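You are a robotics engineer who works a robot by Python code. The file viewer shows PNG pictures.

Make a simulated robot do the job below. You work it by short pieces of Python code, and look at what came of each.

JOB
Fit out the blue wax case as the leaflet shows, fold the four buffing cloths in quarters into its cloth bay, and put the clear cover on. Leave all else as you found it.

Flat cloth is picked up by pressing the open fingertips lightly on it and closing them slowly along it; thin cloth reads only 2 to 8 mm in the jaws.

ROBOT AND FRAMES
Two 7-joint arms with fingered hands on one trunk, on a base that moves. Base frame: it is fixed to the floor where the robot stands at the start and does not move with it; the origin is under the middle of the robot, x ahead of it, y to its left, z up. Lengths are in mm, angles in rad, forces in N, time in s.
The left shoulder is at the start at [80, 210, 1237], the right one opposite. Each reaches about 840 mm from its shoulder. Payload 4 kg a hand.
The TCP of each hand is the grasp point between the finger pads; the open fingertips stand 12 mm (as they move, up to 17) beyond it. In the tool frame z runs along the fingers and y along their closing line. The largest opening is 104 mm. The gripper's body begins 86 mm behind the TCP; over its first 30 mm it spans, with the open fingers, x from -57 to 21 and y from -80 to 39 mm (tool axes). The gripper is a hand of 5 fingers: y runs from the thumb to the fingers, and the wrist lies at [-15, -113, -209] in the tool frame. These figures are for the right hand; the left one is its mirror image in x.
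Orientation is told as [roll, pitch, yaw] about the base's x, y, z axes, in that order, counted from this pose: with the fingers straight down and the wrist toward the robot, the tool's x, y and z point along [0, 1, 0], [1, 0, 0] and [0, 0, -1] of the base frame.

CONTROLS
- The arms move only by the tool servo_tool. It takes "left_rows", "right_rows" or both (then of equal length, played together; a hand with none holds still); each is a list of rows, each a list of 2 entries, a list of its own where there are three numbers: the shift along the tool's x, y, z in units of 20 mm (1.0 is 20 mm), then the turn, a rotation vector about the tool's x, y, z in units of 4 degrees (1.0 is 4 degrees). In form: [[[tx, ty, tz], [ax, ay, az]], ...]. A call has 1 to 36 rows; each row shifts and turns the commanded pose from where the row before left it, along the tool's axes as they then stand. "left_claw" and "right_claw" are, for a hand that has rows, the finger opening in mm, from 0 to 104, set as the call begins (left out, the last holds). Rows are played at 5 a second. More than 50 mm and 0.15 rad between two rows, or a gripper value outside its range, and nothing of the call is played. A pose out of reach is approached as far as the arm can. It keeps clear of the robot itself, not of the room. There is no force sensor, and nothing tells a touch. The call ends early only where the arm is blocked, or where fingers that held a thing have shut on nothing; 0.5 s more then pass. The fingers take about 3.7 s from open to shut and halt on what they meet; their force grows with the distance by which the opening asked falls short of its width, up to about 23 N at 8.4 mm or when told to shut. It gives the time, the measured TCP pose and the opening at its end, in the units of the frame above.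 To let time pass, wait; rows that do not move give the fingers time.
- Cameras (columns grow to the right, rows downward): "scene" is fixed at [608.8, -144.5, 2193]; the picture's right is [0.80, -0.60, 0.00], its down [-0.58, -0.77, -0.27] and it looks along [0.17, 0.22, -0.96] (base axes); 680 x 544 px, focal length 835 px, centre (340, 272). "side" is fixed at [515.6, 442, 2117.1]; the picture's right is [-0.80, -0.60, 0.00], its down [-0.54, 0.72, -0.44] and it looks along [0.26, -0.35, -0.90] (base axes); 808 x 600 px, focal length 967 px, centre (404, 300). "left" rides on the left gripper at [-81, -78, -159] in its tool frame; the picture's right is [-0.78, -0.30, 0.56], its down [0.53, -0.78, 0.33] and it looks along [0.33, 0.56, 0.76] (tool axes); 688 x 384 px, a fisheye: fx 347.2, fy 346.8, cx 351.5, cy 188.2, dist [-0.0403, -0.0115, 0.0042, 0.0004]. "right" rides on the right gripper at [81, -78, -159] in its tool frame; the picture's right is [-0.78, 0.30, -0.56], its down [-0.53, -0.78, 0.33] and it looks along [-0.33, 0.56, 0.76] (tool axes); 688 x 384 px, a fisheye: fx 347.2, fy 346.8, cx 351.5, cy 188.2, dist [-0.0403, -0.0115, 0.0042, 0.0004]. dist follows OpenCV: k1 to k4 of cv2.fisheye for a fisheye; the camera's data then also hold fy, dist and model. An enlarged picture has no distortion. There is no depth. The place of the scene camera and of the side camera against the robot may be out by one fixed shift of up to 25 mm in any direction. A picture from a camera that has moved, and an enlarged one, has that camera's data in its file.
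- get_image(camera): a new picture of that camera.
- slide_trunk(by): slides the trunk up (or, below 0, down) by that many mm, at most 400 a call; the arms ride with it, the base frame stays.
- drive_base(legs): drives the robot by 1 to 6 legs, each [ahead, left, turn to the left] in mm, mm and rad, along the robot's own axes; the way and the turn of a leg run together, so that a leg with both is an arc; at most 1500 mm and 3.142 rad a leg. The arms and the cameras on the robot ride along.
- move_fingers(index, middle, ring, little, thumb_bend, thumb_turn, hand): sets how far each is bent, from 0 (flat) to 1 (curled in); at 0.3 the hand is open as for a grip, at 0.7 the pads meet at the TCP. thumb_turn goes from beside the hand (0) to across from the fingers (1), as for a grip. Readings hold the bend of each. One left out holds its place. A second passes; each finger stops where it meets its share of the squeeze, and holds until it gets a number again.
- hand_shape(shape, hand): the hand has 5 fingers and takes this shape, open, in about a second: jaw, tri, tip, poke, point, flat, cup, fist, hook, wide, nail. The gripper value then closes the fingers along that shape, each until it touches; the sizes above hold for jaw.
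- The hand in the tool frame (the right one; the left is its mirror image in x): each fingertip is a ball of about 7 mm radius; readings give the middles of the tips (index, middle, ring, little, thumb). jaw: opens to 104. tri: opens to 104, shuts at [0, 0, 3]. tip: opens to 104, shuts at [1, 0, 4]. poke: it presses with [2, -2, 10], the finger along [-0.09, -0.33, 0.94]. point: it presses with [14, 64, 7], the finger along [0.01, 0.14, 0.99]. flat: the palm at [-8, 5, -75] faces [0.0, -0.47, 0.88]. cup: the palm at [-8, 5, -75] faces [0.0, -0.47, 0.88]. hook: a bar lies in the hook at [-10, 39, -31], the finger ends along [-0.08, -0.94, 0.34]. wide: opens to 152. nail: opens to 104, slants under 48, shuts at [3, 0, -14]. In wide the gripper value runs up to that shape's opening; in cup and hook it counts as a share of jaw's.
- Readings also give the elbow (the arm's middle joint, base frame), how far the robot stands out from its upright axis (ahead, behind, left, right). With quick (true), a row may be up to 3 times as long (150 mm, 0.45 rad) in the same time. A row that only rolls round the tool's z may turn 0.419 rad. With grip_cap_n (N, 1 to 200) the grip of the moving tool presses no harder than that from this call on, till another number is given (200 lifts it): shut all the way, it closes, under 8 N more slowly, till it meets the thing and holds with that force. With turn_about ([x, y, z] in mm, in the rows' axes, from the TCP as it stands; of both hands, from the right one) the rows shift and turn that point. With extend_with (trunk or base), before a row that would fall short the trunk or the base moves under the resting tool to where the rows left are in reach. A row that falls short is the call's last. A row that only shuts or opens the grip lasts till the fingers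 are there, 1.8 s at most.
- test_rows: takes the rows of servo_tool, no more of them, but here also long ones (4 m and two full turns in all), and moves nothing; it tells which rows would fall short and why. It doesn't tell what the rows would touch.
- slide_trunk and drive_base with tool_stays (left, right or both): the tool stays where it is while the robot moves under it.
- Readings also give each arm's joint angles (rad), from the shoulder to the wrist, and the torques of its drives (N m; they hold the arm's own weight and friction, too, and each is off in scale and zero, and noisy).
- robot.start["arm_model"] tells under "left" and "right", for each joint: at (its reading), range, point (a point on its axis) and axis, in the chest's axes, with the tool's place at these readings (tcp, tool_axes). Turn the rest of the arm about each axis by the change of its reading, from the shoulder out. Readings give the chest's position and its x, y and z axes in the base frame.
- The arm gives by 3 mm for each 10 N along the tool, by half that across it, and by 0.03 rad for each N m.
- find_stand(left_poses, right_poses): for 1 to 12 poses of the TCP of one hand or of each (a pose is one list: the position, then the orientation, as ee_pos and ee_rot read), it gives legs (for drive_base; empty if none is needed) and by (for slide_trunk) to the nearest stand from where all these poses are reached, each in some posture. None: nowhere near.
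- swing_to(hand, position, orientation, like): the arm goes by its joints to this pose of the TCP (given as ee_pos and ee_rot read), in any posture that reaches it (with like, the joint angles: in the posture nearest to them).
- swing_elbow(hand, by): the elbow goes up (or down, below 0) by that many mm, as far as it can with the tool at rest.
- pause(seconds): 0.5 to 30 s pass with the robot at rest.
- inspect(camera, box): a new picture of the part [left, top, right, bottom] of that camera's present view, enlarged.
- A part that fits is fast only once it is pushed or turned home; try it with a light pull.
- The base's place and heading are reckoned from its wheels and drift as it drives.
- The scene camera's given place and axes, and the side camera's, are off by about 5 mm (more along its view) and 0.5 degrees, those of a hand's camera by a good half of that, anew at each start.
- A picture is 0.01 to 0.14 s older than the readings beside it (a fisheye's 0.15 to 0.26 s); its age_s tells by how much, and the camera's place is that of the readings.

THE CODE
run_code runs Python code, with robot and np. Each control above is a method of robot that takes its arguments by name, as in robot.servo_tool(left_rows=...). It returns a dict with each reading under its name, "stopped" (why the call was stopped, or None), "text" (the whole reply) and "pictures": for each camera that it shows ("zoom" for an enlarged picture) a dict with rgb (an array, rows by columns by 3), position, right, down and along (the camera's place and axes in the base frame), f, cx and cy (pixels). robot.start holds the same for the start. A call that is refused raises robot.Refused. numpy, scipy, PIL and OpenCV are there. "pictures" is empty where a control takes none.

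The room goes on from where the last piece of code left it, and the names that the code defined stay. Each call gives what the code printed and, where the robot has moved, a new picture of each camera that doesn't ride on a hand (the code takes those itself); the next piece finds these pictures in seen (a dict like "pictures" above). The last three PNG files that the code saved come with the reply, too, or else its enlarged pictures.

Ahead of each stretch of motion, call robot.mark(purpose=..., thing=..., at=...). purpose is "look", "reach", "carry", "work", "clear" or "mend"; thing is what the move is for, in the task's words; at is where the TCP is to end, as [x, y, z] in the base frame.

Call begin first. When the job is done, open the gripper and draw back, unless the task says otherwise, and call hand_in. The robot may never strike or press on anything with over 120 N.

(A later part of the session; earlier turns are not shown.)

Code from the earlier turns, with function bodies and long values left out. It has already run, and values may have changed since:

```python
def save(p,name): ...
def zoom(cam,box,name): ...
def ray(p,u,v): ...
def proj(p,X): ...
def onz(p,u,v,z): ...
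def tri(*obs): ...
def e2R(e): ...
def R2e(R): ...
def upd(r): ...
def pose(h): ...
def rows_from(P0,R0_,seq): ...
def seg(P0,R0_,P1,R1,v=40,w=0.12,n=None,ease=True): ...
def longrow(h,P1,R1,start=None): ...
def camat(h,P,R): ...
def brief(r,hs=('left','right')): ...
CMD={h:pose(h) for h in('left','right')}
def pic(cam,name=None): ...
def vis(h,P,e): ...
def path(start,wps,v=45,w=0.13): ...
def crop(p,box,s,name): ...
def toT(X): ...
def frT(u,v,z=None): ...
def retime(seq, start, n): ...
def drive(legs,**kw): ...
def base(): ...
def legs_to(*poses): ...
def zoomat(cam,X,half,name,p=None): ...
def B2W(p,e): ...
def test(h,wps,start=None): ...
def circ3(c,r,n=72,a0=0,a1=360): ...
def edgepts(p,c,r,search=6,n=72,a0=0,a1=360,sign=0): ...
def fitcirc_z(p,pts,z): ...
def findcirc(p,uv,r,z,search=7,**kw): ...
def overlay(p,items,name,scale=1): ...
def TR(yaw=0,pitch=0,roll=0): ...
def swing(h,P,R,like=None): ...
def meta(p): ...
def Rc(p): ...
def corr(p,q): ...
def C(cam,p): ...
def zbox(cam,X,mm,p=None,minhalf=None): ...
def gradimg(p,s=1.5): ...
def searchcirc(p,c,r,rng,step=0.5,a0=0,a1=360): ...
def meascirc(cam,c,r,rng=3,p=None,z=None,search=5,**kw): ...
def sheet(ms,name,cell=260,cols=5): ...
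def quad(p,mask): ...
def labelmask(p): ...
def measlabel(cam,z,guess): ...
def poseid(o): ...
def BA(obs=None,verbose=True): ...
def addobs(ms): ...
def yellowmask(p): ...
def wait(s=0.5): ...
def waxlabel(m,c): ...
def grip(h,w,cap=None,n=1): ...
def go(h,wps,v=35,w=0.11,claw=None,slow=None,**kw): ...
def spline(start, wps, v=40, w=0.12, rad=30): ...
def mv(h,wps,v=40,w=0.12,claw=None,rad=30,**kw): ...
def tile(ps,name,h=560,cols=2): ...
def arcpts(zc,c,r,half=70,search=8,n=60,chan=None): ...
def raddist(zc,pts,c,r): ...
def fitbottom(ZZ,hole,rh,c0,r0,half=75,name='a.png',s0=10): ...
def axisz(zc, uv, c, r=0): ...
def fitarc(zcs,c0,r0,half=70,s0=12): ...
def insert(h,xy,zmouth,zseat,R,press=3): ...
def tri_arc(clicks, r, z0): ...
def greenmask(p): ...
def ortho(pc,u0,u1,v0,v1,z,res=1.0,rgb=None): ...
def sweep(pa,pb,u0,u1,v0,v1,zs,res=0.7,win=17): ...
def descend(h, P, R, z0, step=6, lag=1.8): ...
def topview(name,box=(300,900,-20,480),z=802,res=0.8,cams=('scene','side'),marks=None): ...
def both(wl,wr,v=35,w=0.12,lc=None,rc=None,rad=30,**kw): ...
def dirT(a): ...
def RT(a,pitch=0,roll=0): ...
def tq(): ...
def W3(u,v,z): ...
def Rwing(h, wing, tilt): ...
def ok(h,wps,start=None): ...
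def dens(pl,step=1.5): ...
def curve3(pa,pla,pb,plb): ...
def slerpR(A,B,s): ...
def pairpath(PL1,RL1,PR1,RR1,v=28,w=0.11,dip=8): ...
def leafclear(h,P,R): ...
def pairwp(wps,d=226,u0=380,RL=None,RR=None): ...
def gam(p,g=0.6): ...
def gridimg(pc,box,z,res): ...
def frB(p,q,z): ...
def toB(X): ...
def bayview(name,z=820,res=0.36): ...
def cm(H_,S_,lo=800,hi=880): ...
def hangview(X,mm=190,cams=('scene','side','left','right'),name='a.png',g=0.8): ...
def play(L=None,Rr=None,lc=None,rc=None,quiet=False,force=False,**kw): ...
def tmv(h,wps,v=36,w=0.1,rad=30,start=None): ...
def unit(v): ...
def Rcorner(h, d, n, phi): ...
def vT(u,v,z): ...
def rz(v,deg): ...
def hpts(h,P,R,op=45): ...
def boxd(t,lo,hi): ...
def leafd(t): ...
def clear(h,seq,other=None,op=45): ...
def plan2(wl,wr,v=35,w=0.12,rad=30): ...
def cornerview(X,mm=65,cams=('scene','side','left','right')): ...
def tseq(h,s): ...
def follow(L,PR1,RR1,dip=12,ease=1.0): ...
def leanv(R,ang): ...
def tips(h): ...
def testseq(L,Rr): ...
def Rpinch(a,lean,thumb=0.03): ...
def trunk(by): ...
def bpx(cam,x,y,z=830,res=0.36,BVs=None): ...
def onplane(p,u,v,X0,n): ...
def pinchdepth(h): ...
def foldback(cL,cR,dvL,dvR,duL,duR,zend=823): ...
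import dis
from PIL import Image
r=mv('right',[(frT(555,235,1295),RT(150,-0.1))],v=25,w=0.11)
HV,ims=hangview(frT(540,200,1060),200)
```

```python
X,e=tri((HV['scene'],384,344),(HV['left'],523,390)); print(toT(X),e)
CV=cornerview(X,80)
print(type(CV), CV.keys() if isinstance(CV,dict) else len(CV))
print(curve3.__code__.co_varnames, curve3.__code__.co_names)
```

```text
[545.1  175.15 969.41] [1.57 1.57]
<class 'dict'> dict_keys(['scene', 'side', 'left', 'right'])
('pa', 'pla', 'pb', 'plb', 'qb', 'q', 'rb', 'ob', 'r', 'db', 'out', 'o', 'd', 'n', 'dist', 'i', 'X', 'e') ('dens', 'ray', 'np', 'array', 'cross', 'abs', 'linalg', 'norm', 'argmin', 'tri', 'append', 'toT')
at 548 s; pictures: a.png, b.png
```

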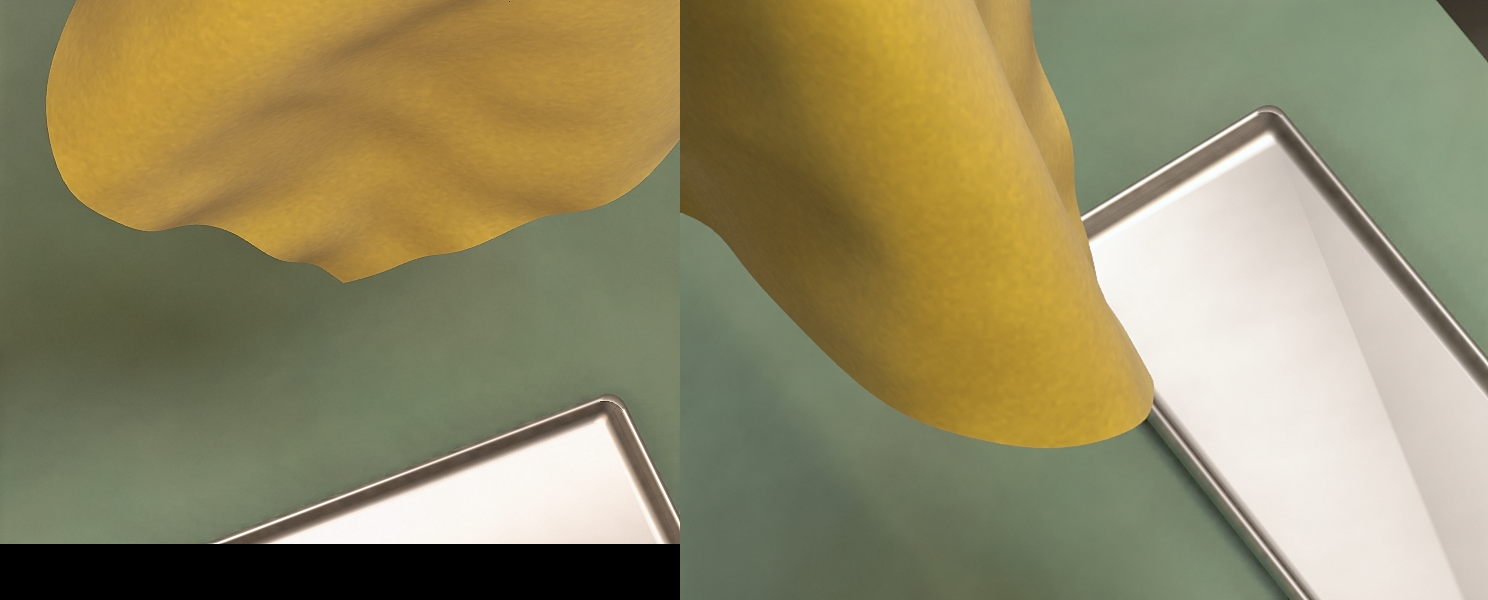

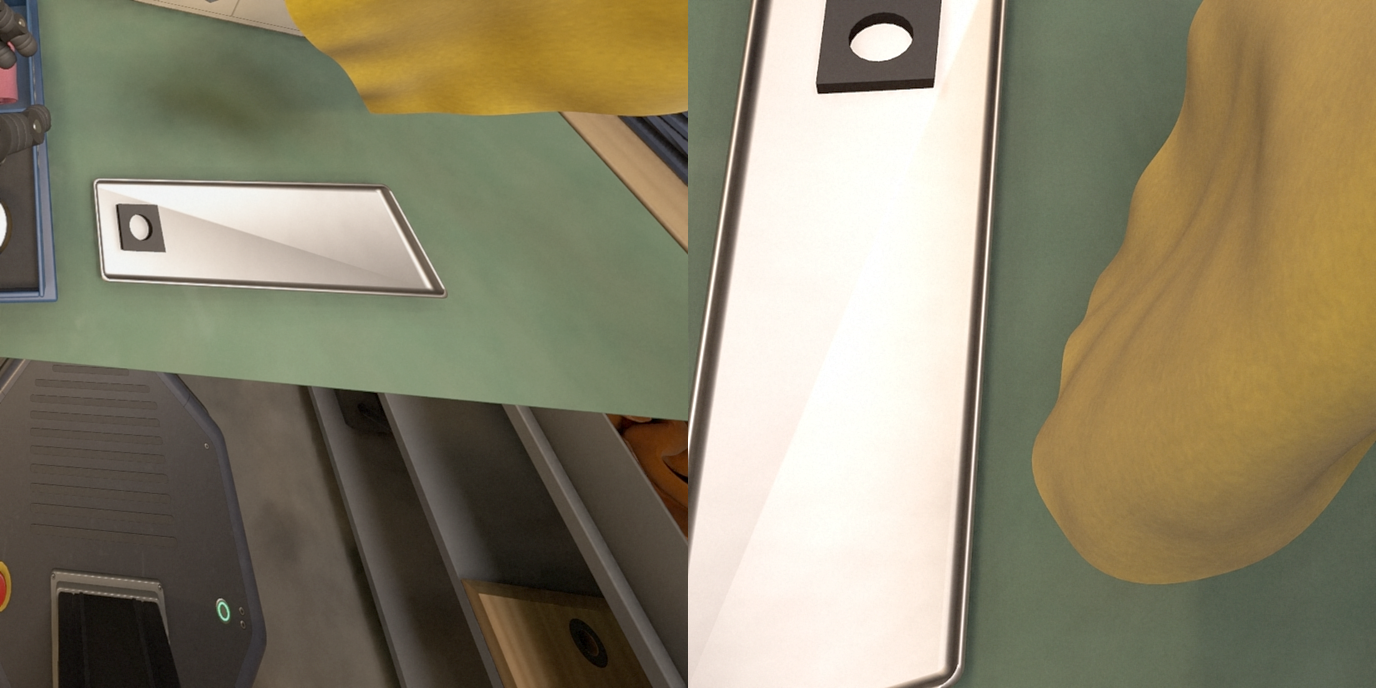

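```python
X,e=tri((CV['scene'],344,282),(CV['left'],368,112)); print(toT(X),e)
eL=curve3(CV['scene'],[(344,282),(325,268),(305,261),(285,260),(260,247),(235,232),(200,225),(175,228),(150,231)],CV['left'],[(368,112),(360,95),(348,75),(335,61),(318,50),(305,36),(295,18),(287,0)])
eR=curve3(CV['scene'],[(344,282),(380,273),(420,259),(460,252),(500,236),(540,218),(600,208)],CV['left'],[(368,112),(400,114),(440,112),(480,115),(520,114),(560,112),(620,115),(687,112)])
print(np.array(eL).round(1));print(np.array(eR).round(1))
print(Rcorner('left',np.array([0,0,-1.]),np.array([0,1.,0]),52))
print(W3(1,0,0),W3(0,1,0))
```

```text
[544.64 173.56 968.97] [0.02 0.02]
Traceback (most recent call last):
  File "code206", line 4, in <module>
    print(np.array(eL).round(1));print(np.array(eR).round(1))
          ~~~~~~~~^^^^
ValueError: setting an array element with a sequence. The requested array has an inhomogeneous shape after 2 dimensions. The detected shape was (9, 2) + inhomogeneous part.
at 548 s; pictures: none, as the robot has not moved
```

```python
for e_ in (eL,eR):
    for p_,er in e_: print(np.round(p_,1),np.round(er,1))
    print()
print(Rcorner('left',np.array([0,0,-1.]),np.array([0,1.,0]),52).round(2))
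print(W3(1,0,0),W3(0,1,0))
```

```text
[544.6 173.6 969. ] 0.0
[538.7 177.6 976.1] 0.4
[531.  179.1 984.8] 0.4
[522.7 178.6 993.8] 0.2
[ 514.7  182.2 1002.2] 0.3
[ 507.7  187.2 1008.5] 0.4
[ 496.1  189.6 1018.2] 0.3
[ 486.8  188.6 1026. ] 0.3
[ 477.6  188.  1033.4] 0.3

[544.6 173.6 969. ] 0.0
[553.5 171.3 973.9] 0.1
[563.5 169.6 980.1] 0.0
[ 565.3  161.4 1004.6] 0.0
[582.1 164.7 993.6] 0.0
[601.6 170.  977.4] 0.0
[ 595.1  153.  1032.6] 0.4

[[-0.62  0.   -0.79]
 [ 0.    1.    0.  ]
 [ 0.79  0.   -0.62]]
[ 0.96 -0.29  0.  ] [0.29 0.96 0.  ]
at 548 s; pictures: none, as the robot has not moved
```

```python
dis.dis(Rcorner)
def toTd(v): return np.array([v@W3(1,0,0),v@W3(0,1,0),v[2]])
def showR(R): return np.array([toTd(R[:,i]) for i in range(3)]).round(2).tolist()
print('Rwing left 200,30',showR(Rwing('left',200,30)))
print('Rwing right 345,55',showR(Rwing('right',345,55)))
print('RT60',showR(RT(60)))
```

```text
3           RESUME                   0

  5           LOAD_GLOBAL              1 (unit + NULL)
              LOAD_FAST                1 (d)
              CALL                     1
              STORE_FAST               1 (d)
              LOAD_GLOBAL              1 (unit + NULL)
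              LOAD_FAST_LOAD_FAST     34 (n, n)
              LOAD_FAST                1 (d)
              BINARY_OP                4 (@)
              LOAD_FAST                1 (d)
              BINARY_OP                5 (*)
              BINARY_OP               10 (-)
              CALL                     1
              STORE_FAST               4 (y)
              LOAD_GLOBAL              2 (np)
              LOAD_ATTR                5 (cross + NULL|self)
              LOAD_FAST_LOAD_FAST     65 (y, d)
              CALL                     2
              STORE_FAST_LOAD_FAST    80 (w, h)
              LOAD_CONST               1 ('left')
              COMPARE_OP              88 (bool(==))
              POP_JUMP_IF_FALSE        2 (to L1)
              LOAD_CONST               2 (1)
              JUMP_FORWARD             1 (to L2)
      L1:     LOAD_CONST               3 (-1)
      L2:     STORE_FAST               6 (s)

  6           LOAD_GLOBAL              2 (np)
              LOAD_ATTR                7 (cos + NULL|self)
              LOAD_GLOBAL              2 (np)
              LOAD_ATTR                9 (radians + NULL|self)
              LOAD_FAST                3 (phi)
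              CALL                     1
              CALL                     1
              LOAD_FAST                1 (d)
              BINARY_OP                5 (*)
              LOAD_FAST                6 (s)
              LOAD_GLOBAL              2 (np)
              LOAD_ATTR               11 (sin + NULL|self)
              LOAD_GLOBAL              2 (np)
              LOAD_ATTR                9 (radians + NULL|self)
              LOAD_FAST                3 (phi)
              CALL                     1
              CALL                     1
              BINARY_OP                5 (*)
              LOAD_FAST                5 (w)
              BINARY_OP                5 (*)
              BINARY_OP                0 (+)
              STORE_FAST               7 (z)

  7           LOAD_GLOBAL              2 (np)
              LOAD_ATTR               13 (stack + NULL|self)
              LOAD_GLOBAL              2 (np)
              LOAD_ATTR                5 (cross + NULL|self)
              LOAD_FAST_LOAD_FAST     71 (y, z)
              CALL                     2
              LOAD_FAST_LOAD_FAST     71 (y, z)
              BUILD_LIST               3
              LOAD_CONST               2 (1)
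              CALL                     2
              RETURN_VALUE
Rwing left 200,30 [[-0.81, -0.3, -0.5], [-0.34, 0.94, 0.0], [0.47, 0.17, -0.87]]
Rwing right 345,55 [[-0.55, 0.15, 0.82], [0.26, 0.97, 0.0], [-0.79, 0.21, -0.57]]
RT60 [[-0.87, 0.5, 0.0], [0.5, 0.87, 0.0], [0.0, 0.0, -1.0]]
at 548 s; pictures: none, as the robot has not moved
```

```python
for k,v in list(globals().items()):
    if isinstance(v,np.ndarray) and v.shape==(3,3) and abs(np.linalg.det(v)-1)<1e-2 and v[2,2]>-0.3: print(k,showR(v))
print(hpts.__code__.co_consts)
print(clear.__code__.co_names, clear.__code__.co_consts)
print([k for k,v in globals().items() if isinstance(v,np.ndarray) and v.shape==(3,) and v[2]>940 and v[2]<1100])
for k,v in list(globals().items()):
    if isinstance(v,np.ndarray) and v.shape==(3,) and v[2]>940 and v[2]<1100: print(k,toT(v).round(0),end='; ')
```

```text
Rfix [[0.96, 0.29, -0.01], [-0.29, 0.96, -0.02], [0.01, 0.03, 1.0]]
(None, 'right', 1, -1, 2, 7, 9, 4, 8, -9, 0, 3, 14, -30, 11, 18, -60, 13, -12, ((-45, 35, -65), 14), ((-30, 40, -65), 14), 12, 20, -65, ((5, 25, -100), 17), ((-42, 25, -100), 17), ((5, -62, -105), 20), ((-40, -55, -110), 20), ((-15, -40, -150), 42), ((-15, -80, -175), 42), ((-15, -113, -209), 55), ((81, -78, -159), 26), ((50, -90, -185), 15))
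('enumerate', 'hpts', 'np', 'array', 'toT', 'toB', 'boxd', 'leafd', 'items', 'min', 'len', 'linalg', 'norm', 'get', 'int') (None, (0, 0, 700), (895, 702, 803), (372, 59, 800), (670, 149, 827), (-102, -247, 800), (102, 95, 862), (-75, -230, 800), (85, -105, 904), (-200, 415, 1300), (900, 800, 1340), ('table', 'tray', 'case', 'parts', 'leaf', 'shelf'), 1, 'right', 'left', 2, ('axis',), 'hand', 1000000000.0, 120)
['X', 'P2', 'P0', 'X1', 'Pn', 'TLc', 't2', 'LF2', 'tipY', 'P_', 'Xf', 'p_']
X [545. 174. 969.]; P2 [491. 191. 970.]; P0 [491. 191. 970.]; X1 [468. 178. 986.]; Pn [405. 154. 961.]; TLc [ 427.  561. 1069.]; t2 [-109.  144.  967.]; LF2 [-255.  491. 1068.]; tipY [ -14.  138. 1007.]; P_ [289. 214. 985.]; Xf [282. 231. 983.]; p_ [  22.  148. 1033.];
at 548 s; pictures: none, as the robot has not moved
```

```python
Xc=X.copy()
d=unit(W3(0.05,-0.02,1)); n=unit(W3(0.2,0.98,0.02))
for dz in (0,40,70):
  for phi in (52,60,68):
    R=Rcorner('left',d,n,phi); G=Xc+np.array([0,0,dz])+24*d
    pre=G-60*R[:,2]
    s=spline(CMD['left'],[(pre,R),(G,R)],v=35,w=0.12,rad=20)
    print(dz,phi,toT(pre).round(0),tseq('left',s),clear('left',s))
print(CMD['left'][0], showR(CMD['left'][1]))
```

```text
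0 52 [498. 183. 959.] ok {'table': -27, 'tray': -23, 'case': -55, 'parts': -55}
0 60 [493. 184. 966.] ok {'table': 2, 'tray': 6, 'case': -55, 'parts': -55}
0 68 [490. 185. 973.] ok {'table': 35, 'tray': 35, 'case': -23, 'parts': -55}
40 52 [498. 183. 999.] ok {'table': 12, 'tray': 11, 'case': -41, 'parts': -55}
40 60 [ 493.  184. 1006.] ok {'table': 42, 'tray': 42, 'case': -16, 'parts': -47}
40 68 [ 490.  185. 1013.] ok {'table': 75, 'tray': 73, 'case': 16, 'parts': -25}
70 52 [ 498.  183. 1029.] ok {'table': 42, 'tray': 33, 'case': -15, 'parts': -44}
70 60 [ 493.  184. 1036.] ok {'table': 72, 'tray': 69, 'case': 13, 'parts': -27}
70 68 [ 490.  185. 1043.] ok {'table': 105, 'tray': 101, 'case': 46, 'parts': 4}
[ 877.43   92.23 1030.  ] [[-0.81, -0.3, -0.5], [-0.34, 0.94, 0.0], [0.47, 0.17, -0.87]]
at 548 s; pictures: scene, side
```

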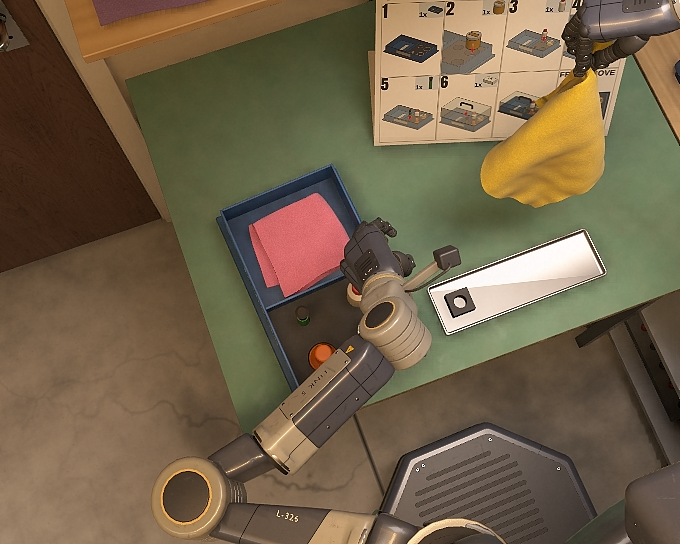

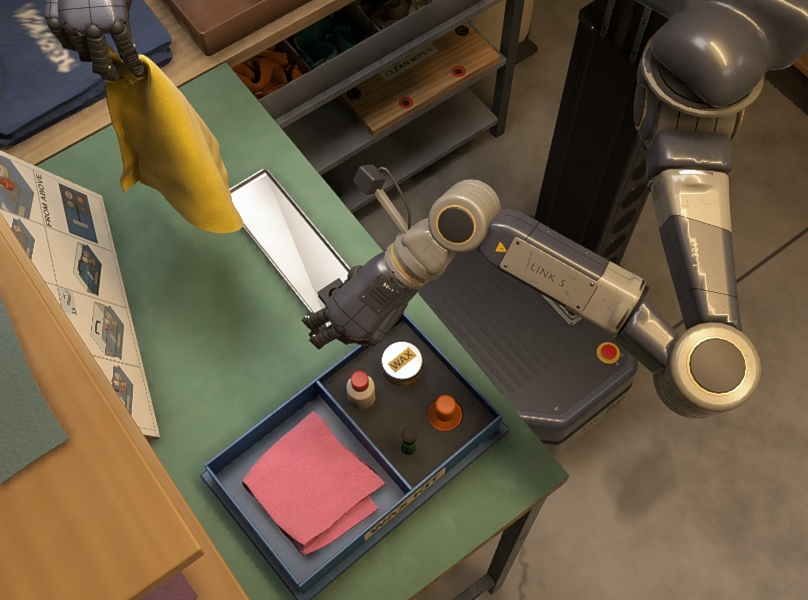

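```python
PR=frT(590,220,1395); sh=PR-CMD['right'][0]
for phi in (54,60):
    R=Rcorner('left',d,n,phi); G=Xc+sh+24*d
    pre=G-80*R[:,2]
    s=spline(CMD['left'],[(pre,R),(G,R)],v=35,w=0.12,rad=20)
    print(phi,toT(pre).round(0),tseq('left',s),clear('left',s))
R=Rcorner('left',d,n,56); G=Xc+sh+24*d; pre=G-80*R[:,2]
L,Rr=plan2([(pre,R)],[(PR,RT(150,-0.1))],v=25,w=0.11)
```

```text
54 [ 515.  172. 1049.] ok {'table': 69, 'tray': 55, 'case': 11, 'parts': -17}
60 [ 511.  173. 1057.] ok {'table': 94, 'tray': 83, 'case': 35, 'parts': -4}
right hand would fall short: row 15, 16, 17 (row 15: the arm would meet the robot's body; short by 4.0 mm and 0.0 rad; the last pose is in reach with the trunk moved by 50.0 mm; with extend_with the robot looks for a place from which the rows are in reach)
left fingertips at the last pose, as now bent (base frame): [[1081.0, 56.0, 1062.0], [1089.0, 52.0, 1047.0], [1038.0, 47.0, 1001.0], [1038.0, 4
17 rows False L {'table': 72, 'tray': 59, 'case': 14, 'parts': -16} R {'shelf': 116}
at 548 s; pictures: scene, side
```

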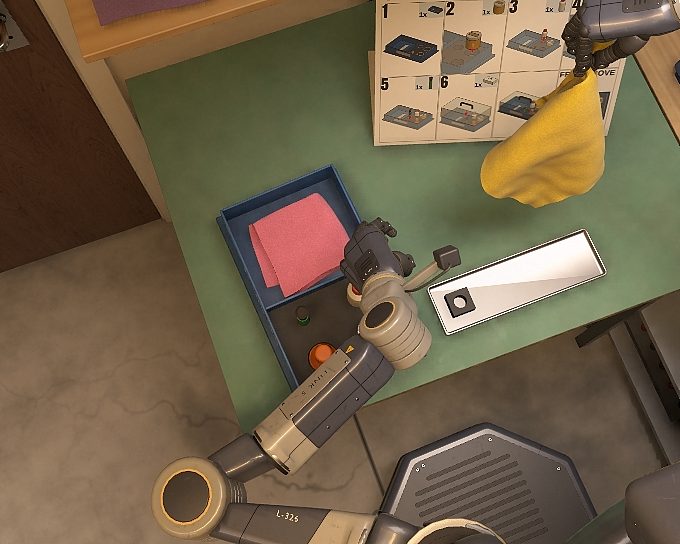

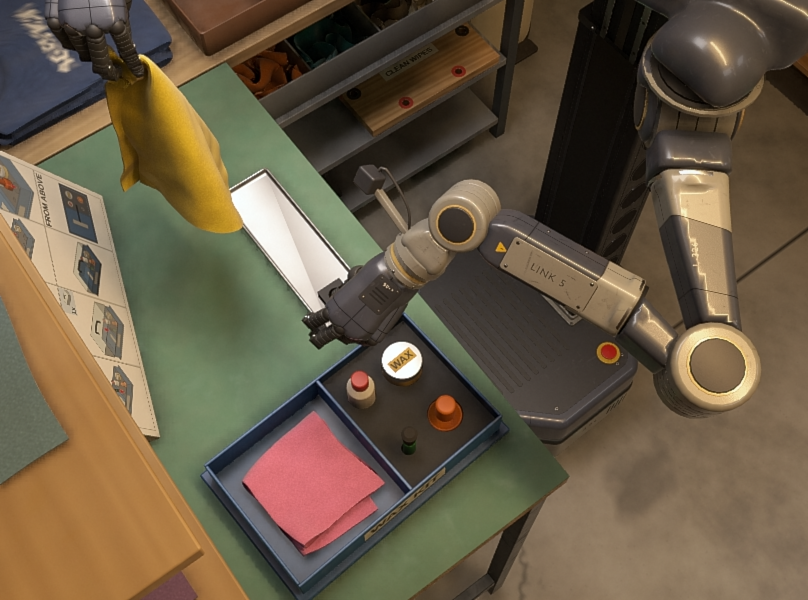

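```python
for (u_,v_,z_,a_,p_) in [(640,235,1350,150,-0.1),(640,235,1375,150,-0.1),(640,235,1375,150,-0.25),(620,250,1385,150,-0.2)]:
    PR=frT(u_,v_,z_); sh=PR-CMD['right'][0]
    print((u_,v_,z_,a_,p_),tmv('right',[(PR,RT(a_,p_))]))
    for phi in (56,):
        R=Rcorner('left',d,n,phi); G=Xc+sh+24*d
        pre=G-70*R[:,2]
        s=spline(CMD['left'],[(pre,R),(G,R)],v=35,w=0.12,rad=20)
        print('   ',phi,toT(pre).round(0),tseq('left',s),clear('left',s))
```

```text
(640, 235, 1350, 150, -0.1) ok
    56 [ 572.  185. 1012.] ok {'table': 42, 'tray': 18, 'case': 12, 'parts': -5}
(640, 235, 1375, 150, -0.1) right hand would fall short: row 5 (row 5: the arm would meet the robot's body; short by 13.0 mm and 0.0 rad; the last pose is in reach with the trunk moved by 50.0 mm; with extend_with the robot look
    56 [ 572.  185. 1037.] ok {'table': 67, 'tray': 43, 'case': 29, 'parts': 8}
(640, 235, 1375, 150, -0.25) ok
    56 [ 572.  185. 1037.] ok {'table': 67, 'tray': 43, 'case': 29, 'parts': 8}
(620, 250, 1385, 150, -0.2) ok
    56 [ 552.  200. 1047.] ok {'table': 77, 'tray': 53, 'case': 28, 'parts': 6}
at 548 s; pictures: scene, side
```

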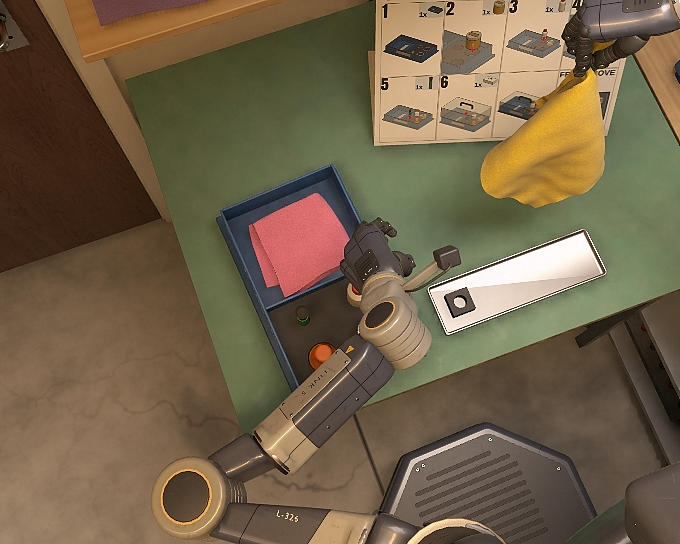

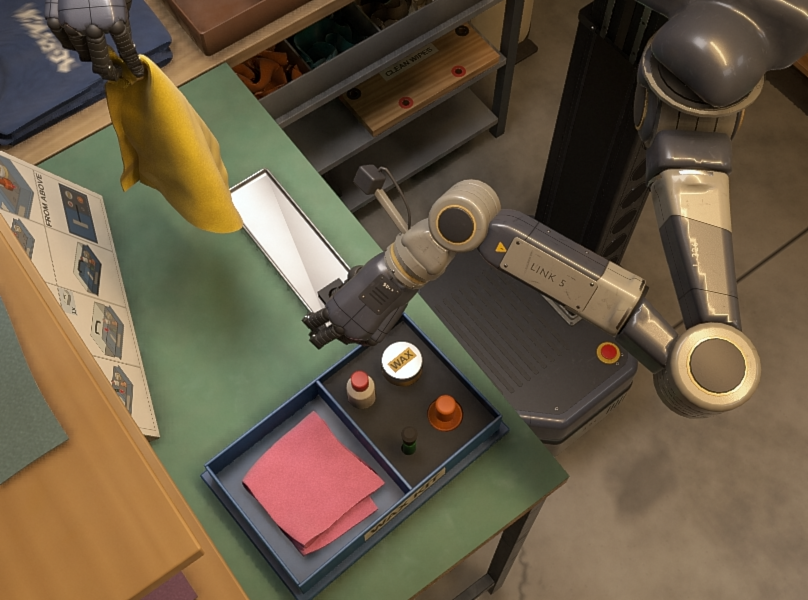

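```python
PR=frT(645,240,1385); sh=PR-CMD['right'][0]
R=Rcorner('left',d,n,59); G=Xc+sh+24*d; pre=G-75*R[:,2]
L,Rr=plan2([(pre,R)],[(PR,RT(150,-0.25))],v=28,w=0.11)
print(toT(pre))
if testseq(L,Rr):
    robot.mark(purpose="reach",thing="yellow buffing cloth, lowest corner",at=[float(x) for x in pre])
    r=play(L,Rr,lc=44)
    wait(2.0)
    CV=cornerview(Xc+sh,90)
```

```text
16 rows True L {'table': 77, 'tray': 53, 'case': 42, 'parts': 19} R {'shelf': 115}
[ 571.    191.62 1047.76]
t 552.8 stopped: None
  left [1132.5   38.5 1047.6] [-2.06, -0.01, 1.082] grip 42.8
  right [1217.4   64.7 1384.6] [0.004, -0.248, 2.327] grip 0.0
at 555 s; pictures: scene, side, a.png, b.png
```

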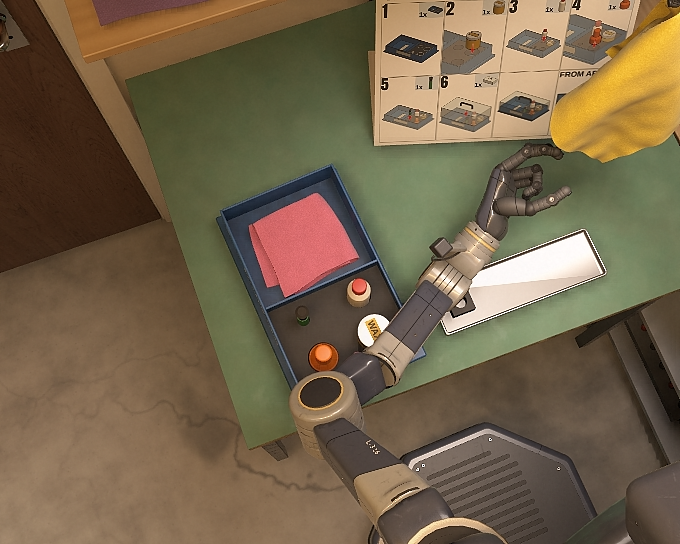

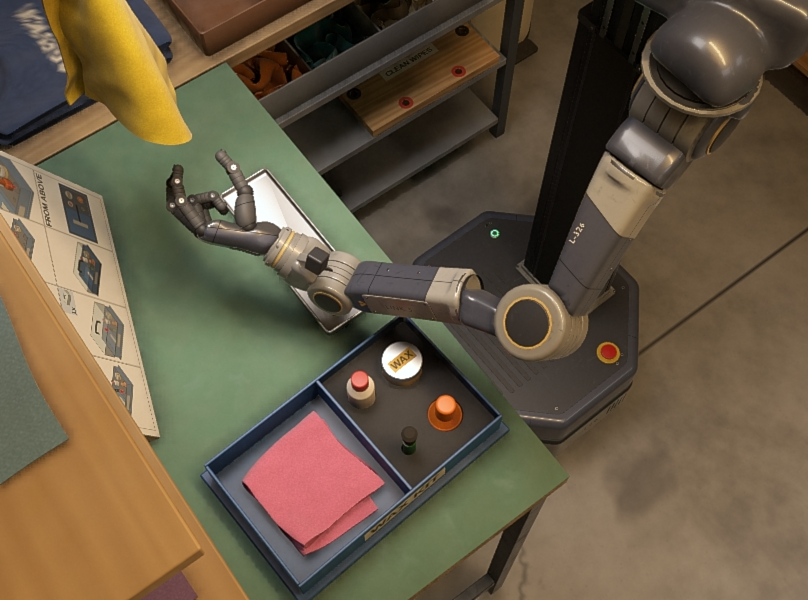

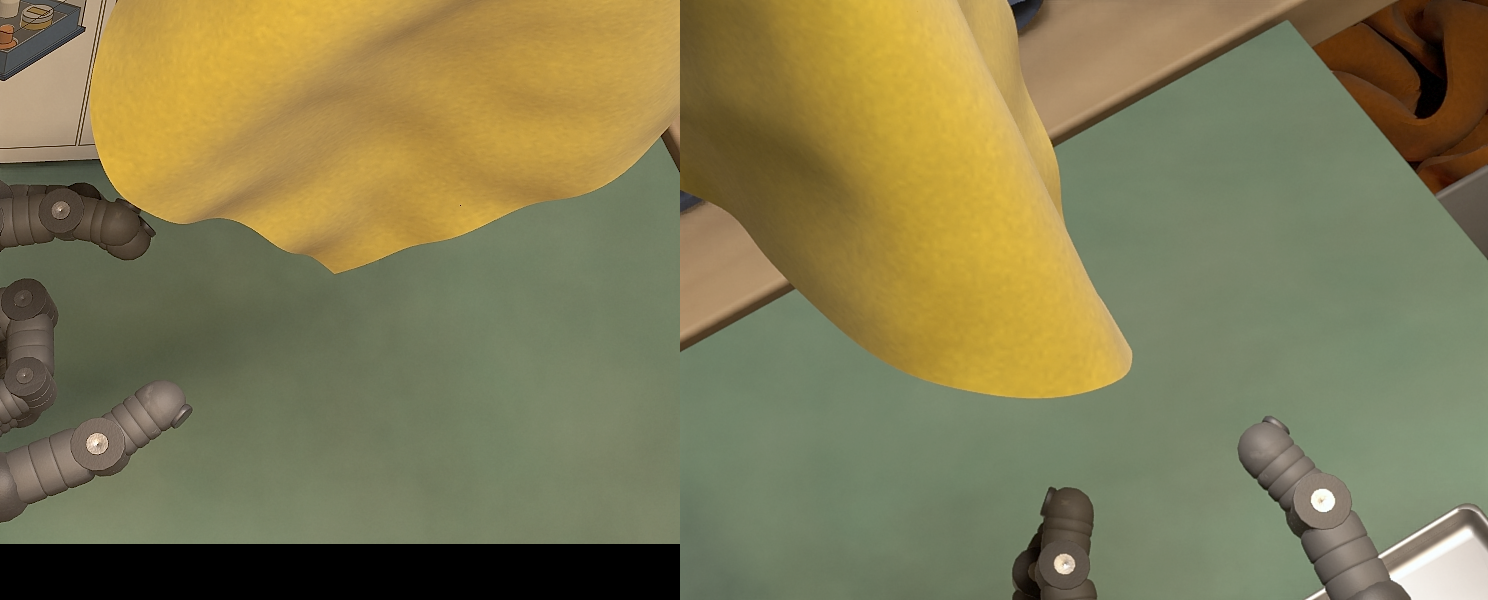

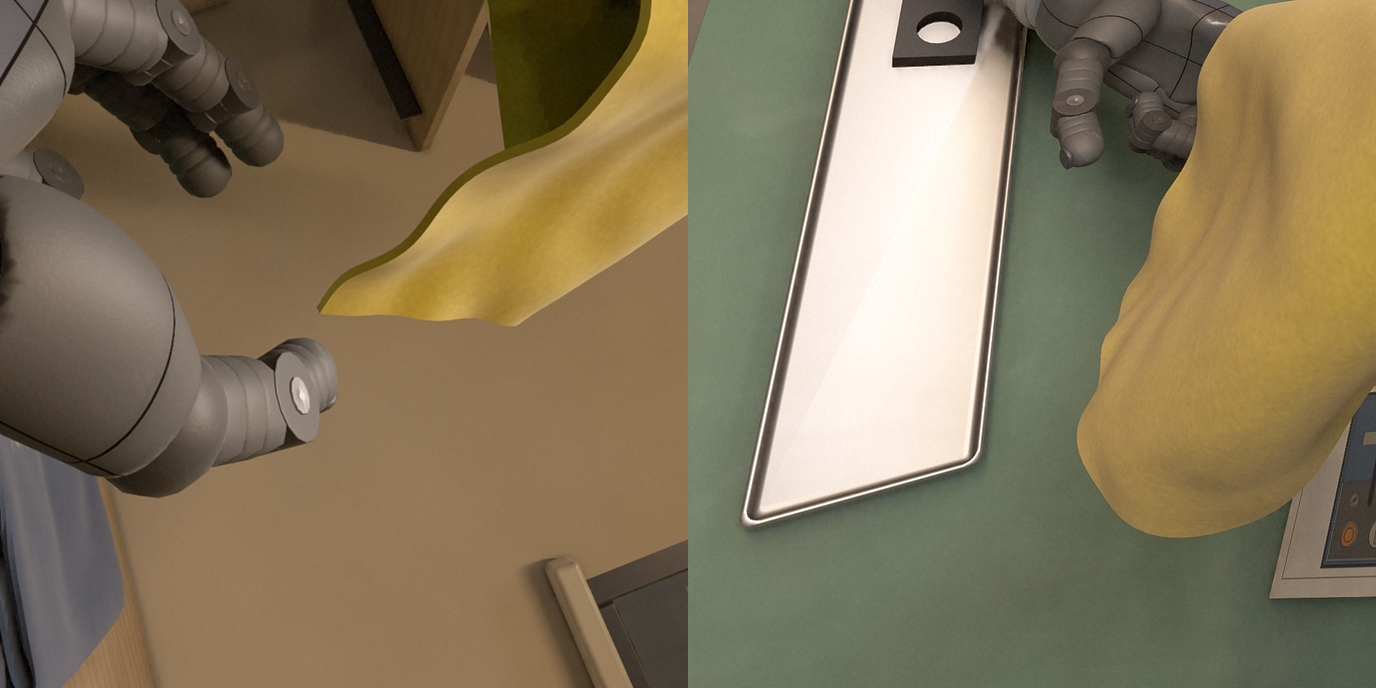

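```python
X,e=tri((CV['scene'],334,273),(CV['left'],320,313)); print(toT(X),e)
eL=curve3(CV['scene'],[(334,273),(315,258),(290,252),(265,238),(240,223),(210,219),(185,224)],CV['left'],[(320,313),(335,290),(355,275),(400,252),(425,225),(455,190),(490,167),(540,147),(575,128),(610,90)])
for p_,er in eL: print(np.round(p_,1),np.round(er,1))
eR=curve3(CV['scene'],[(334,273),(370,262),(410,246),(450,238),(490,220),(530,205),(580,196)],CV['left'],[(320,313),(380,315),(440,320),(480,320),(513,325)])
for p_,er in eR: print(np.round(p_,1),np.round(er,1))
```

```text
[ 632.34  180.49 1058.63] [0.05 0.05]
[ 632.3  180.5 1058.6] 0.1
[ 625.2  184.9 1066.4] 0.0
[ 613.1  185.8 1078.5] 0.0
[ 602.   188.9 1091.1] 0.0
[ 592.7  193.2 1100.2] 0.1
[ 580.2  194.3 1110.3] 0.0
[ 568.3  192.4 1119.7] 0.0
[ 632.3  180.5 1058.6] 0.1
[ 638.4  176.4 1071.2] 0.0
[ 648.7  174.9 1078.6] 0.0
[ 653.4  168.6 1094.4] 0.0
[ 665.6  168.8 1098. ] 0.0
[ 673.3  166.  1108.9] 0.0
[ 680.   159.1 1124.9] 0.4
at 555 s; pictures: none, as the robot has not moved
```

```python
d=unit(W3(-0.03,0,1)); n=unit(W3(0.26,0.965,0))
R=Rcorner('left',d,n,57); G=X+24*d-3*R[:,2]
s=spline(CMD['left'],[(G-35*R[:,2],R),(G,R)],v=22,w=0.1,rad=15)
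print(tseq('left',s),clear('left',s))
robot.mark(purpose="reach",thing="yellow buffing cloth, lowest corner",at=[float(x) for x in G])
r=play(L=s,lc=40)
wait(0.5)
CV=cornerview(X+15*d,60,cams=('scene','side','left','right'))
```

```text
ok {'table': 72, 'tray': 48, 'case': 48, 'parts': 41}
t 556.4 stopped: None
  left [1185.3   12.5 1080.8] [-2.176, -0.007, 1.019] grip 39.4
at 557 s; pictures: scene, side, a.png, b.png
```

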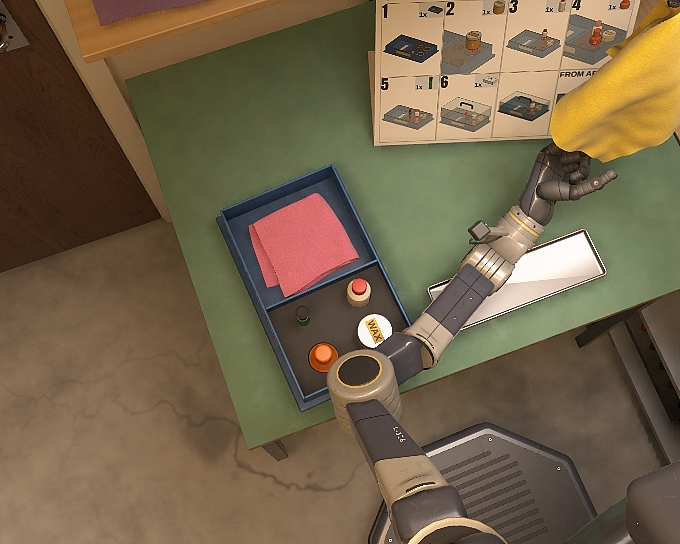

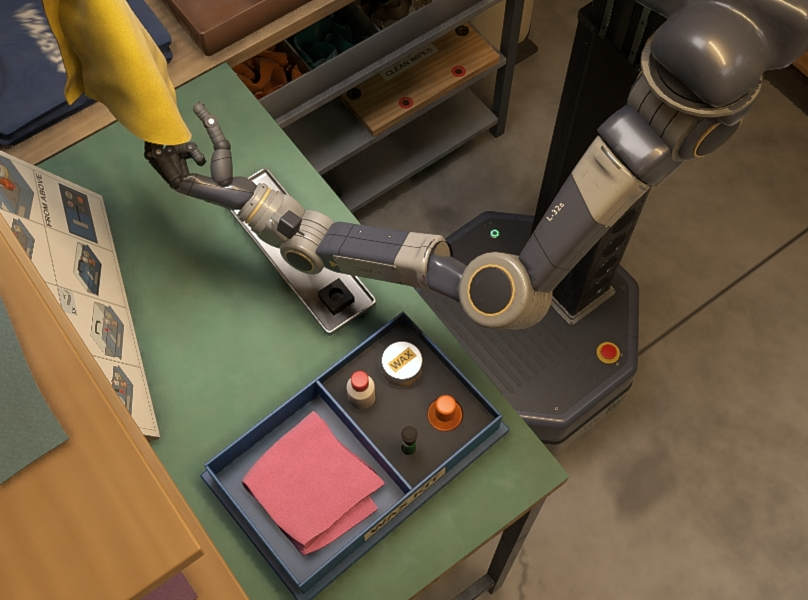

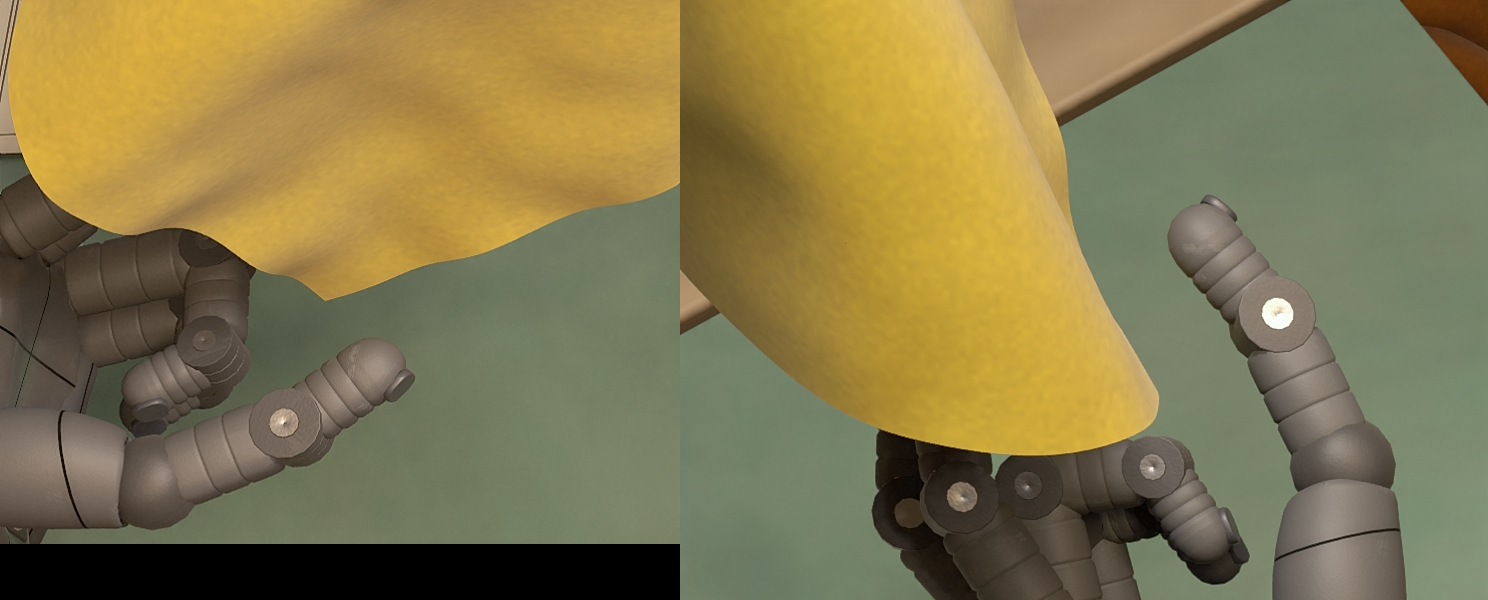

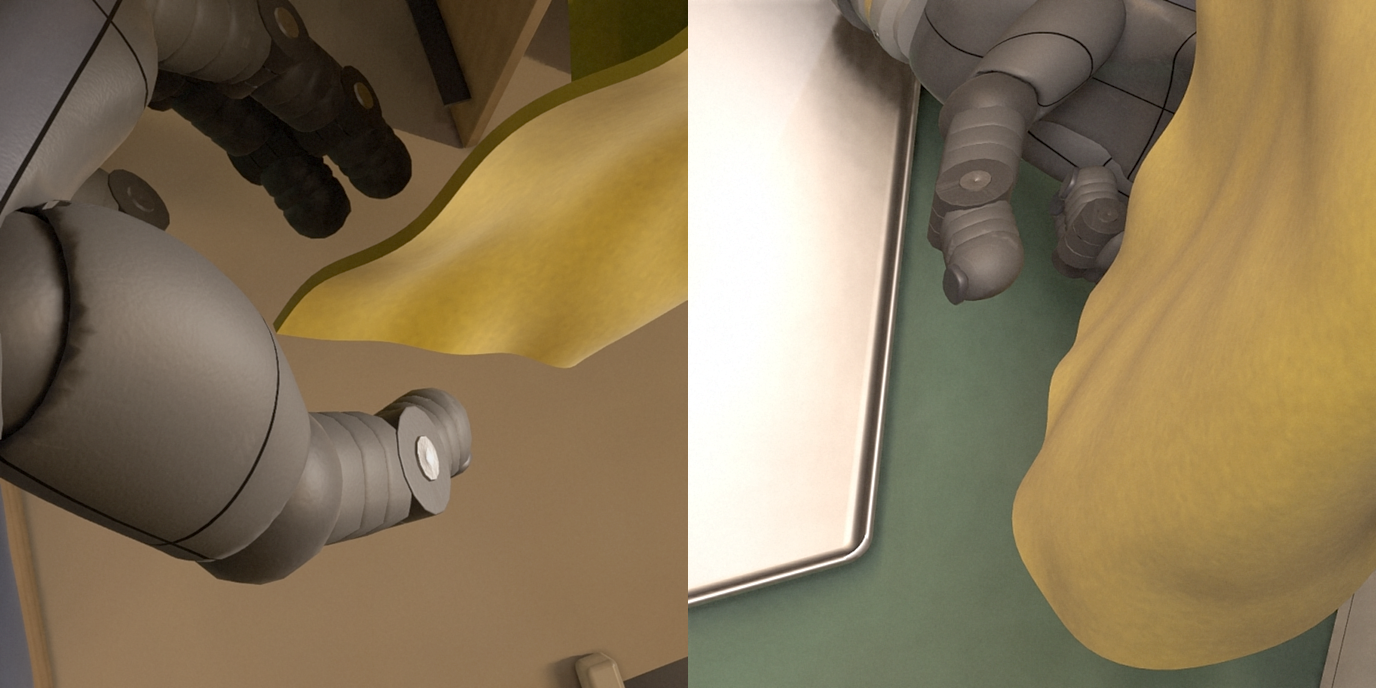

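```python
robot.mark(purpose="reach",thing="yellow buffing cloth, lowest corner",at=[float(x) for x in G])
r=grip('left',0,10,n=2)
print(tips('left'))
CV=cornerview(G,45,cams=('scene','side','left','right'))
```

```text
t 559.7 None grip 0.0 [[-9.5, 0.9, 4.1], [8.8, 3.4, 3.6], [23.8, -7.4, -62.2], [34.4, -8.1, -67.2], [-0.2, -8.5, 3.8]]
left [ 628.38  181.01 1081.  ] cmd z 1080.9 grip 0.0 [[626.6, 182.4, 1091.2], [637.0, 182.3, 1075.8], [629.1, 172.0, 1083.3]]
None
at 560 s; pictures: scene, side, a.png, b.png
```

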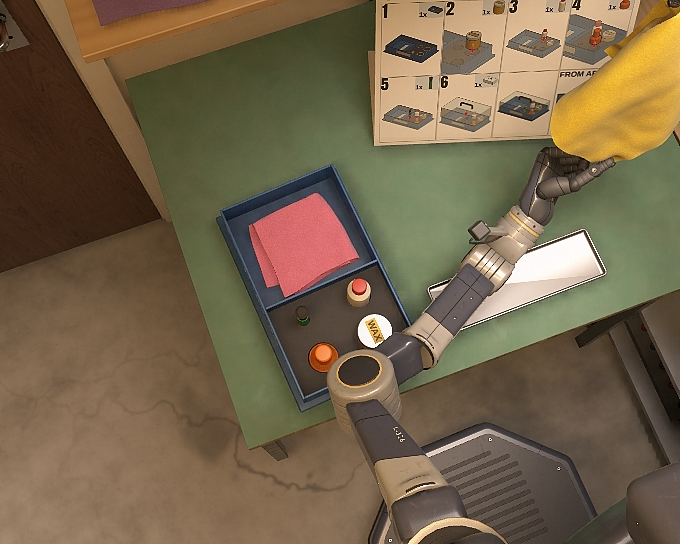

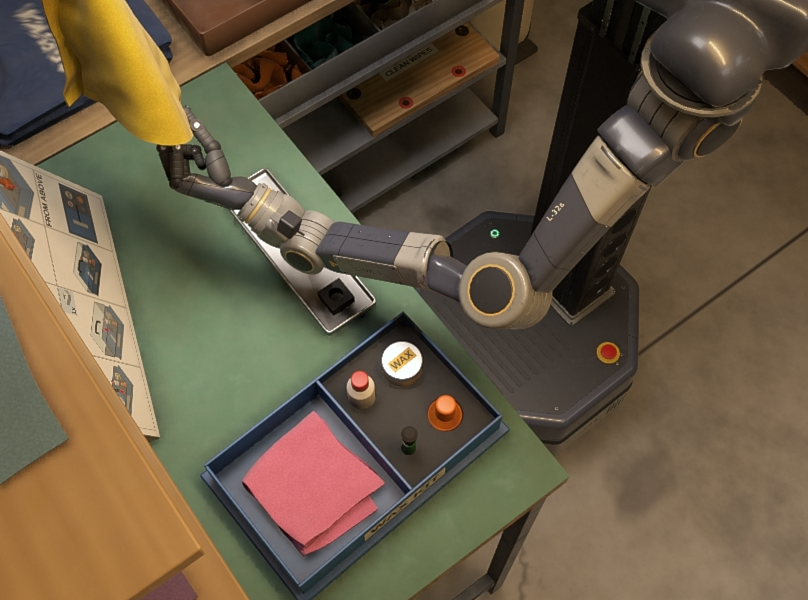

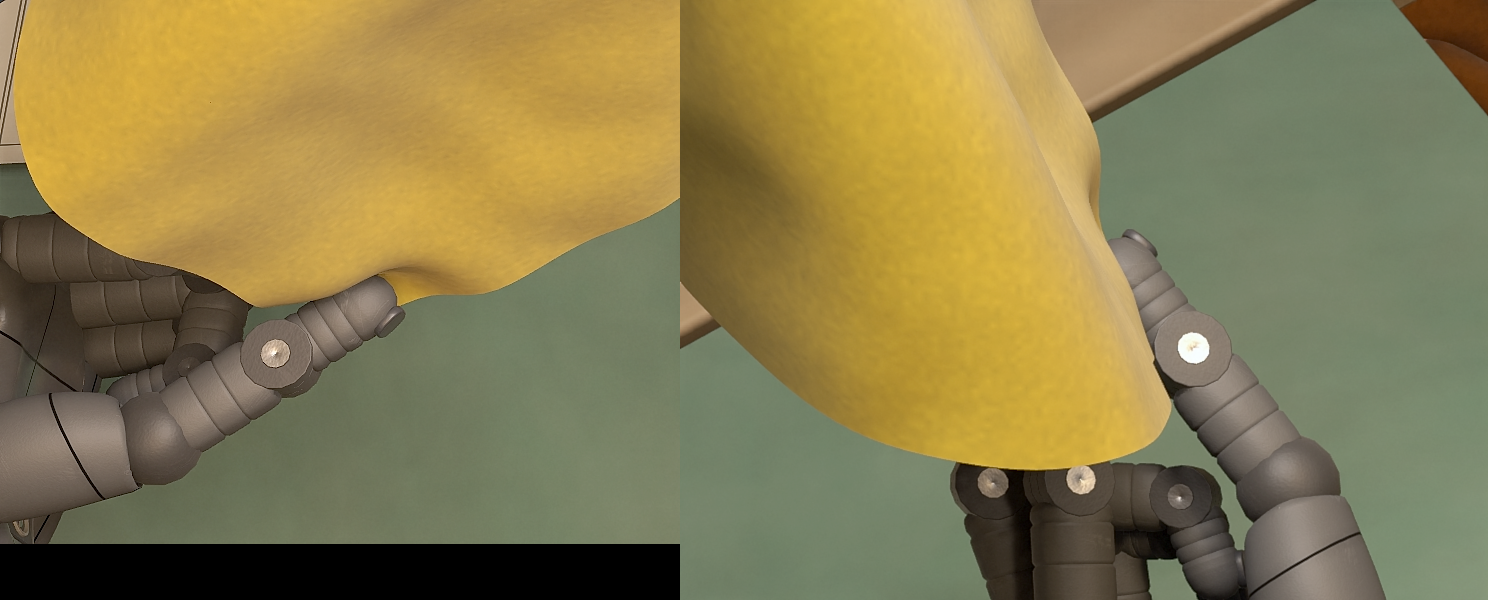

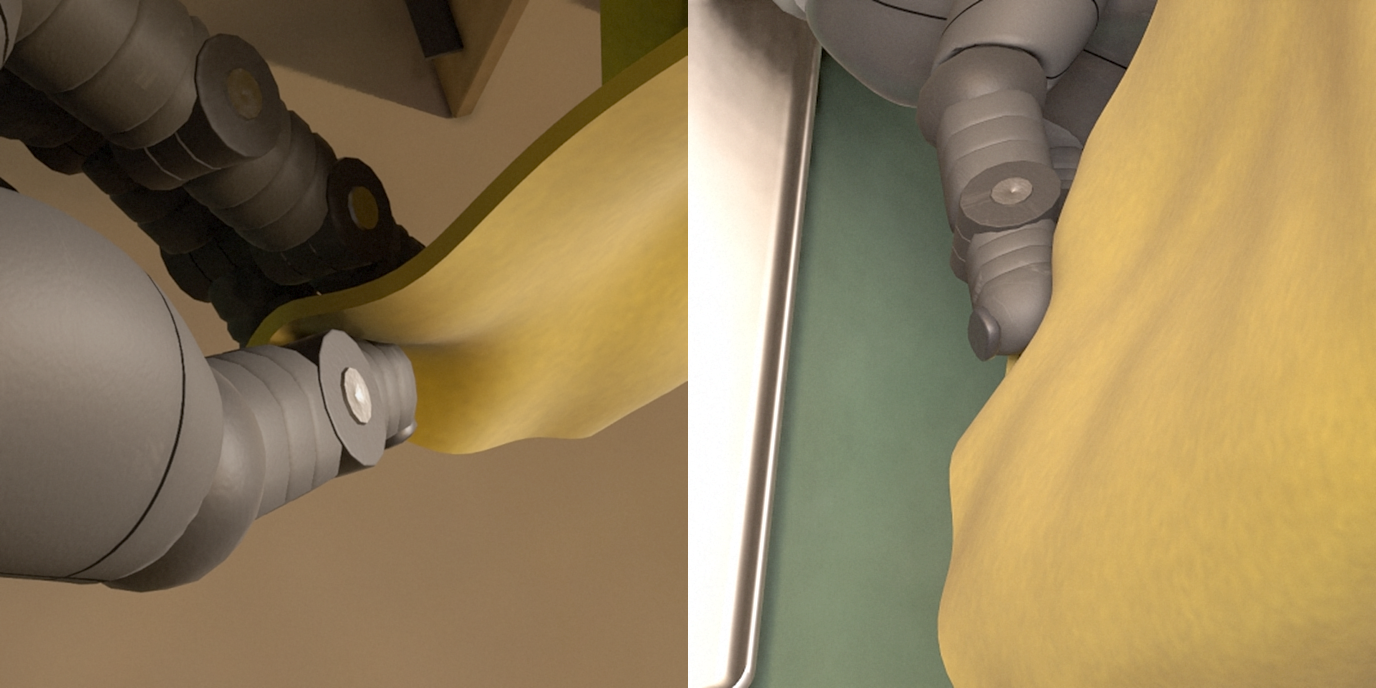

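```python
PL0,RL0=CMD['left']; PR0,RR0=CMD['right']
print(np.linalg.norm(PL0-PR0))
def smooth_path(keys,N):
    # keys: list of (s,P,R); returns N poses, pchip in position, piecewise slerp (smoothed) in rotation
    from scipy.interpolate import PchipInterpolator
    from scipy.spatial.transform import Rotation as Ro, RotationSpline
    s=np.array([k[0] for k in keys],float)
    f=PchipInterpolator(s,np.array([k[1] for k in keys]))
    rs=RotationSpline(s,Ro.from_matrix(np.array([k[2] for k in keys])))
    t=np.linspace(0,1,N+1)[1:]
    tt=0.65*t+0.35*(0.5-0.5*np.cos(np.pi*t))
    return [(f(x),rs(x).as_matrix()) for x in tt]
def steps(h,s):
    from scipy.spatial.transform import Rotation as Ro
    p=[CMD[h]]+list(s)
    return round(max(np.linalg.norm(p[i+1][0]-p[i][0]) for i in range(len(s))),1), round(max(np.linalg.norm(Ro.from_matrix(p[i][1].T@p[i+1][1]).as_rotvec()) for i in range(len(s))),3)
print(type(s[0]),len(s[0]))
N=32
RL1=RT(60)
L=smooth_path([(0,PL0,RL0),(0.3,frT(515,175,1100),slerpR(RL0,RL1,0.33)),(0.65,frT(430,205,1150),slerpR(RL0,RL1,0.8)),(1,frT(410,225,1185),RL1)],N)
Rr=smooth_path([(0,PR0,RR0),(0.3,frT(675,215,1320),RT(135,-0.22)),(0.65,frT(690,180,1150),RT(102,-0.12)),(1,frT(560,170,965),RT(95,-0.1))],N)
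print([int(np.linalg.norm(a[0]-b[0])) for a,b in zip(L,Rr)])
print(steps('left',L),steps('right',Rr),testseq(L,Rr),clear('left',L,Rr),clear('right',Rr))
```

```text
310.13022997700267
<class 'tuple'> 2
[308, 305, 303, 300, 296, 293, 289, 285, 281, 277, 272, 267, 261, 256, 252, 250, 251, 253, 257, 261, 263, 264, 264, 263, 262, 261, 260, 261, 262, 265, 268, 271]
left hand would fall short: row 16, 17, 18, 19, 20, 21, 22, 23, 24, 25, 26, 27, 28 (row 16: the arm would meet the robot's body; short by 12.0 mm and 0.122 rad; another posture of the arm reaches the last pose; with extend_with the robot looks for a place from which the rows are in reach)
left fingertips at the last pose, as now bent (base frame): [[994.0, 111.0, 1181.0], [983.0, 125.0, 1181.0], [
(np.float64(12.7), np.float64(0.119)) (np.float64(20.9), np.float64(0.071)) False {'table': 99, 'tray': 75, 'case': 86, 'parts': 62} {}
at 560 s; pictures: scene, side
```

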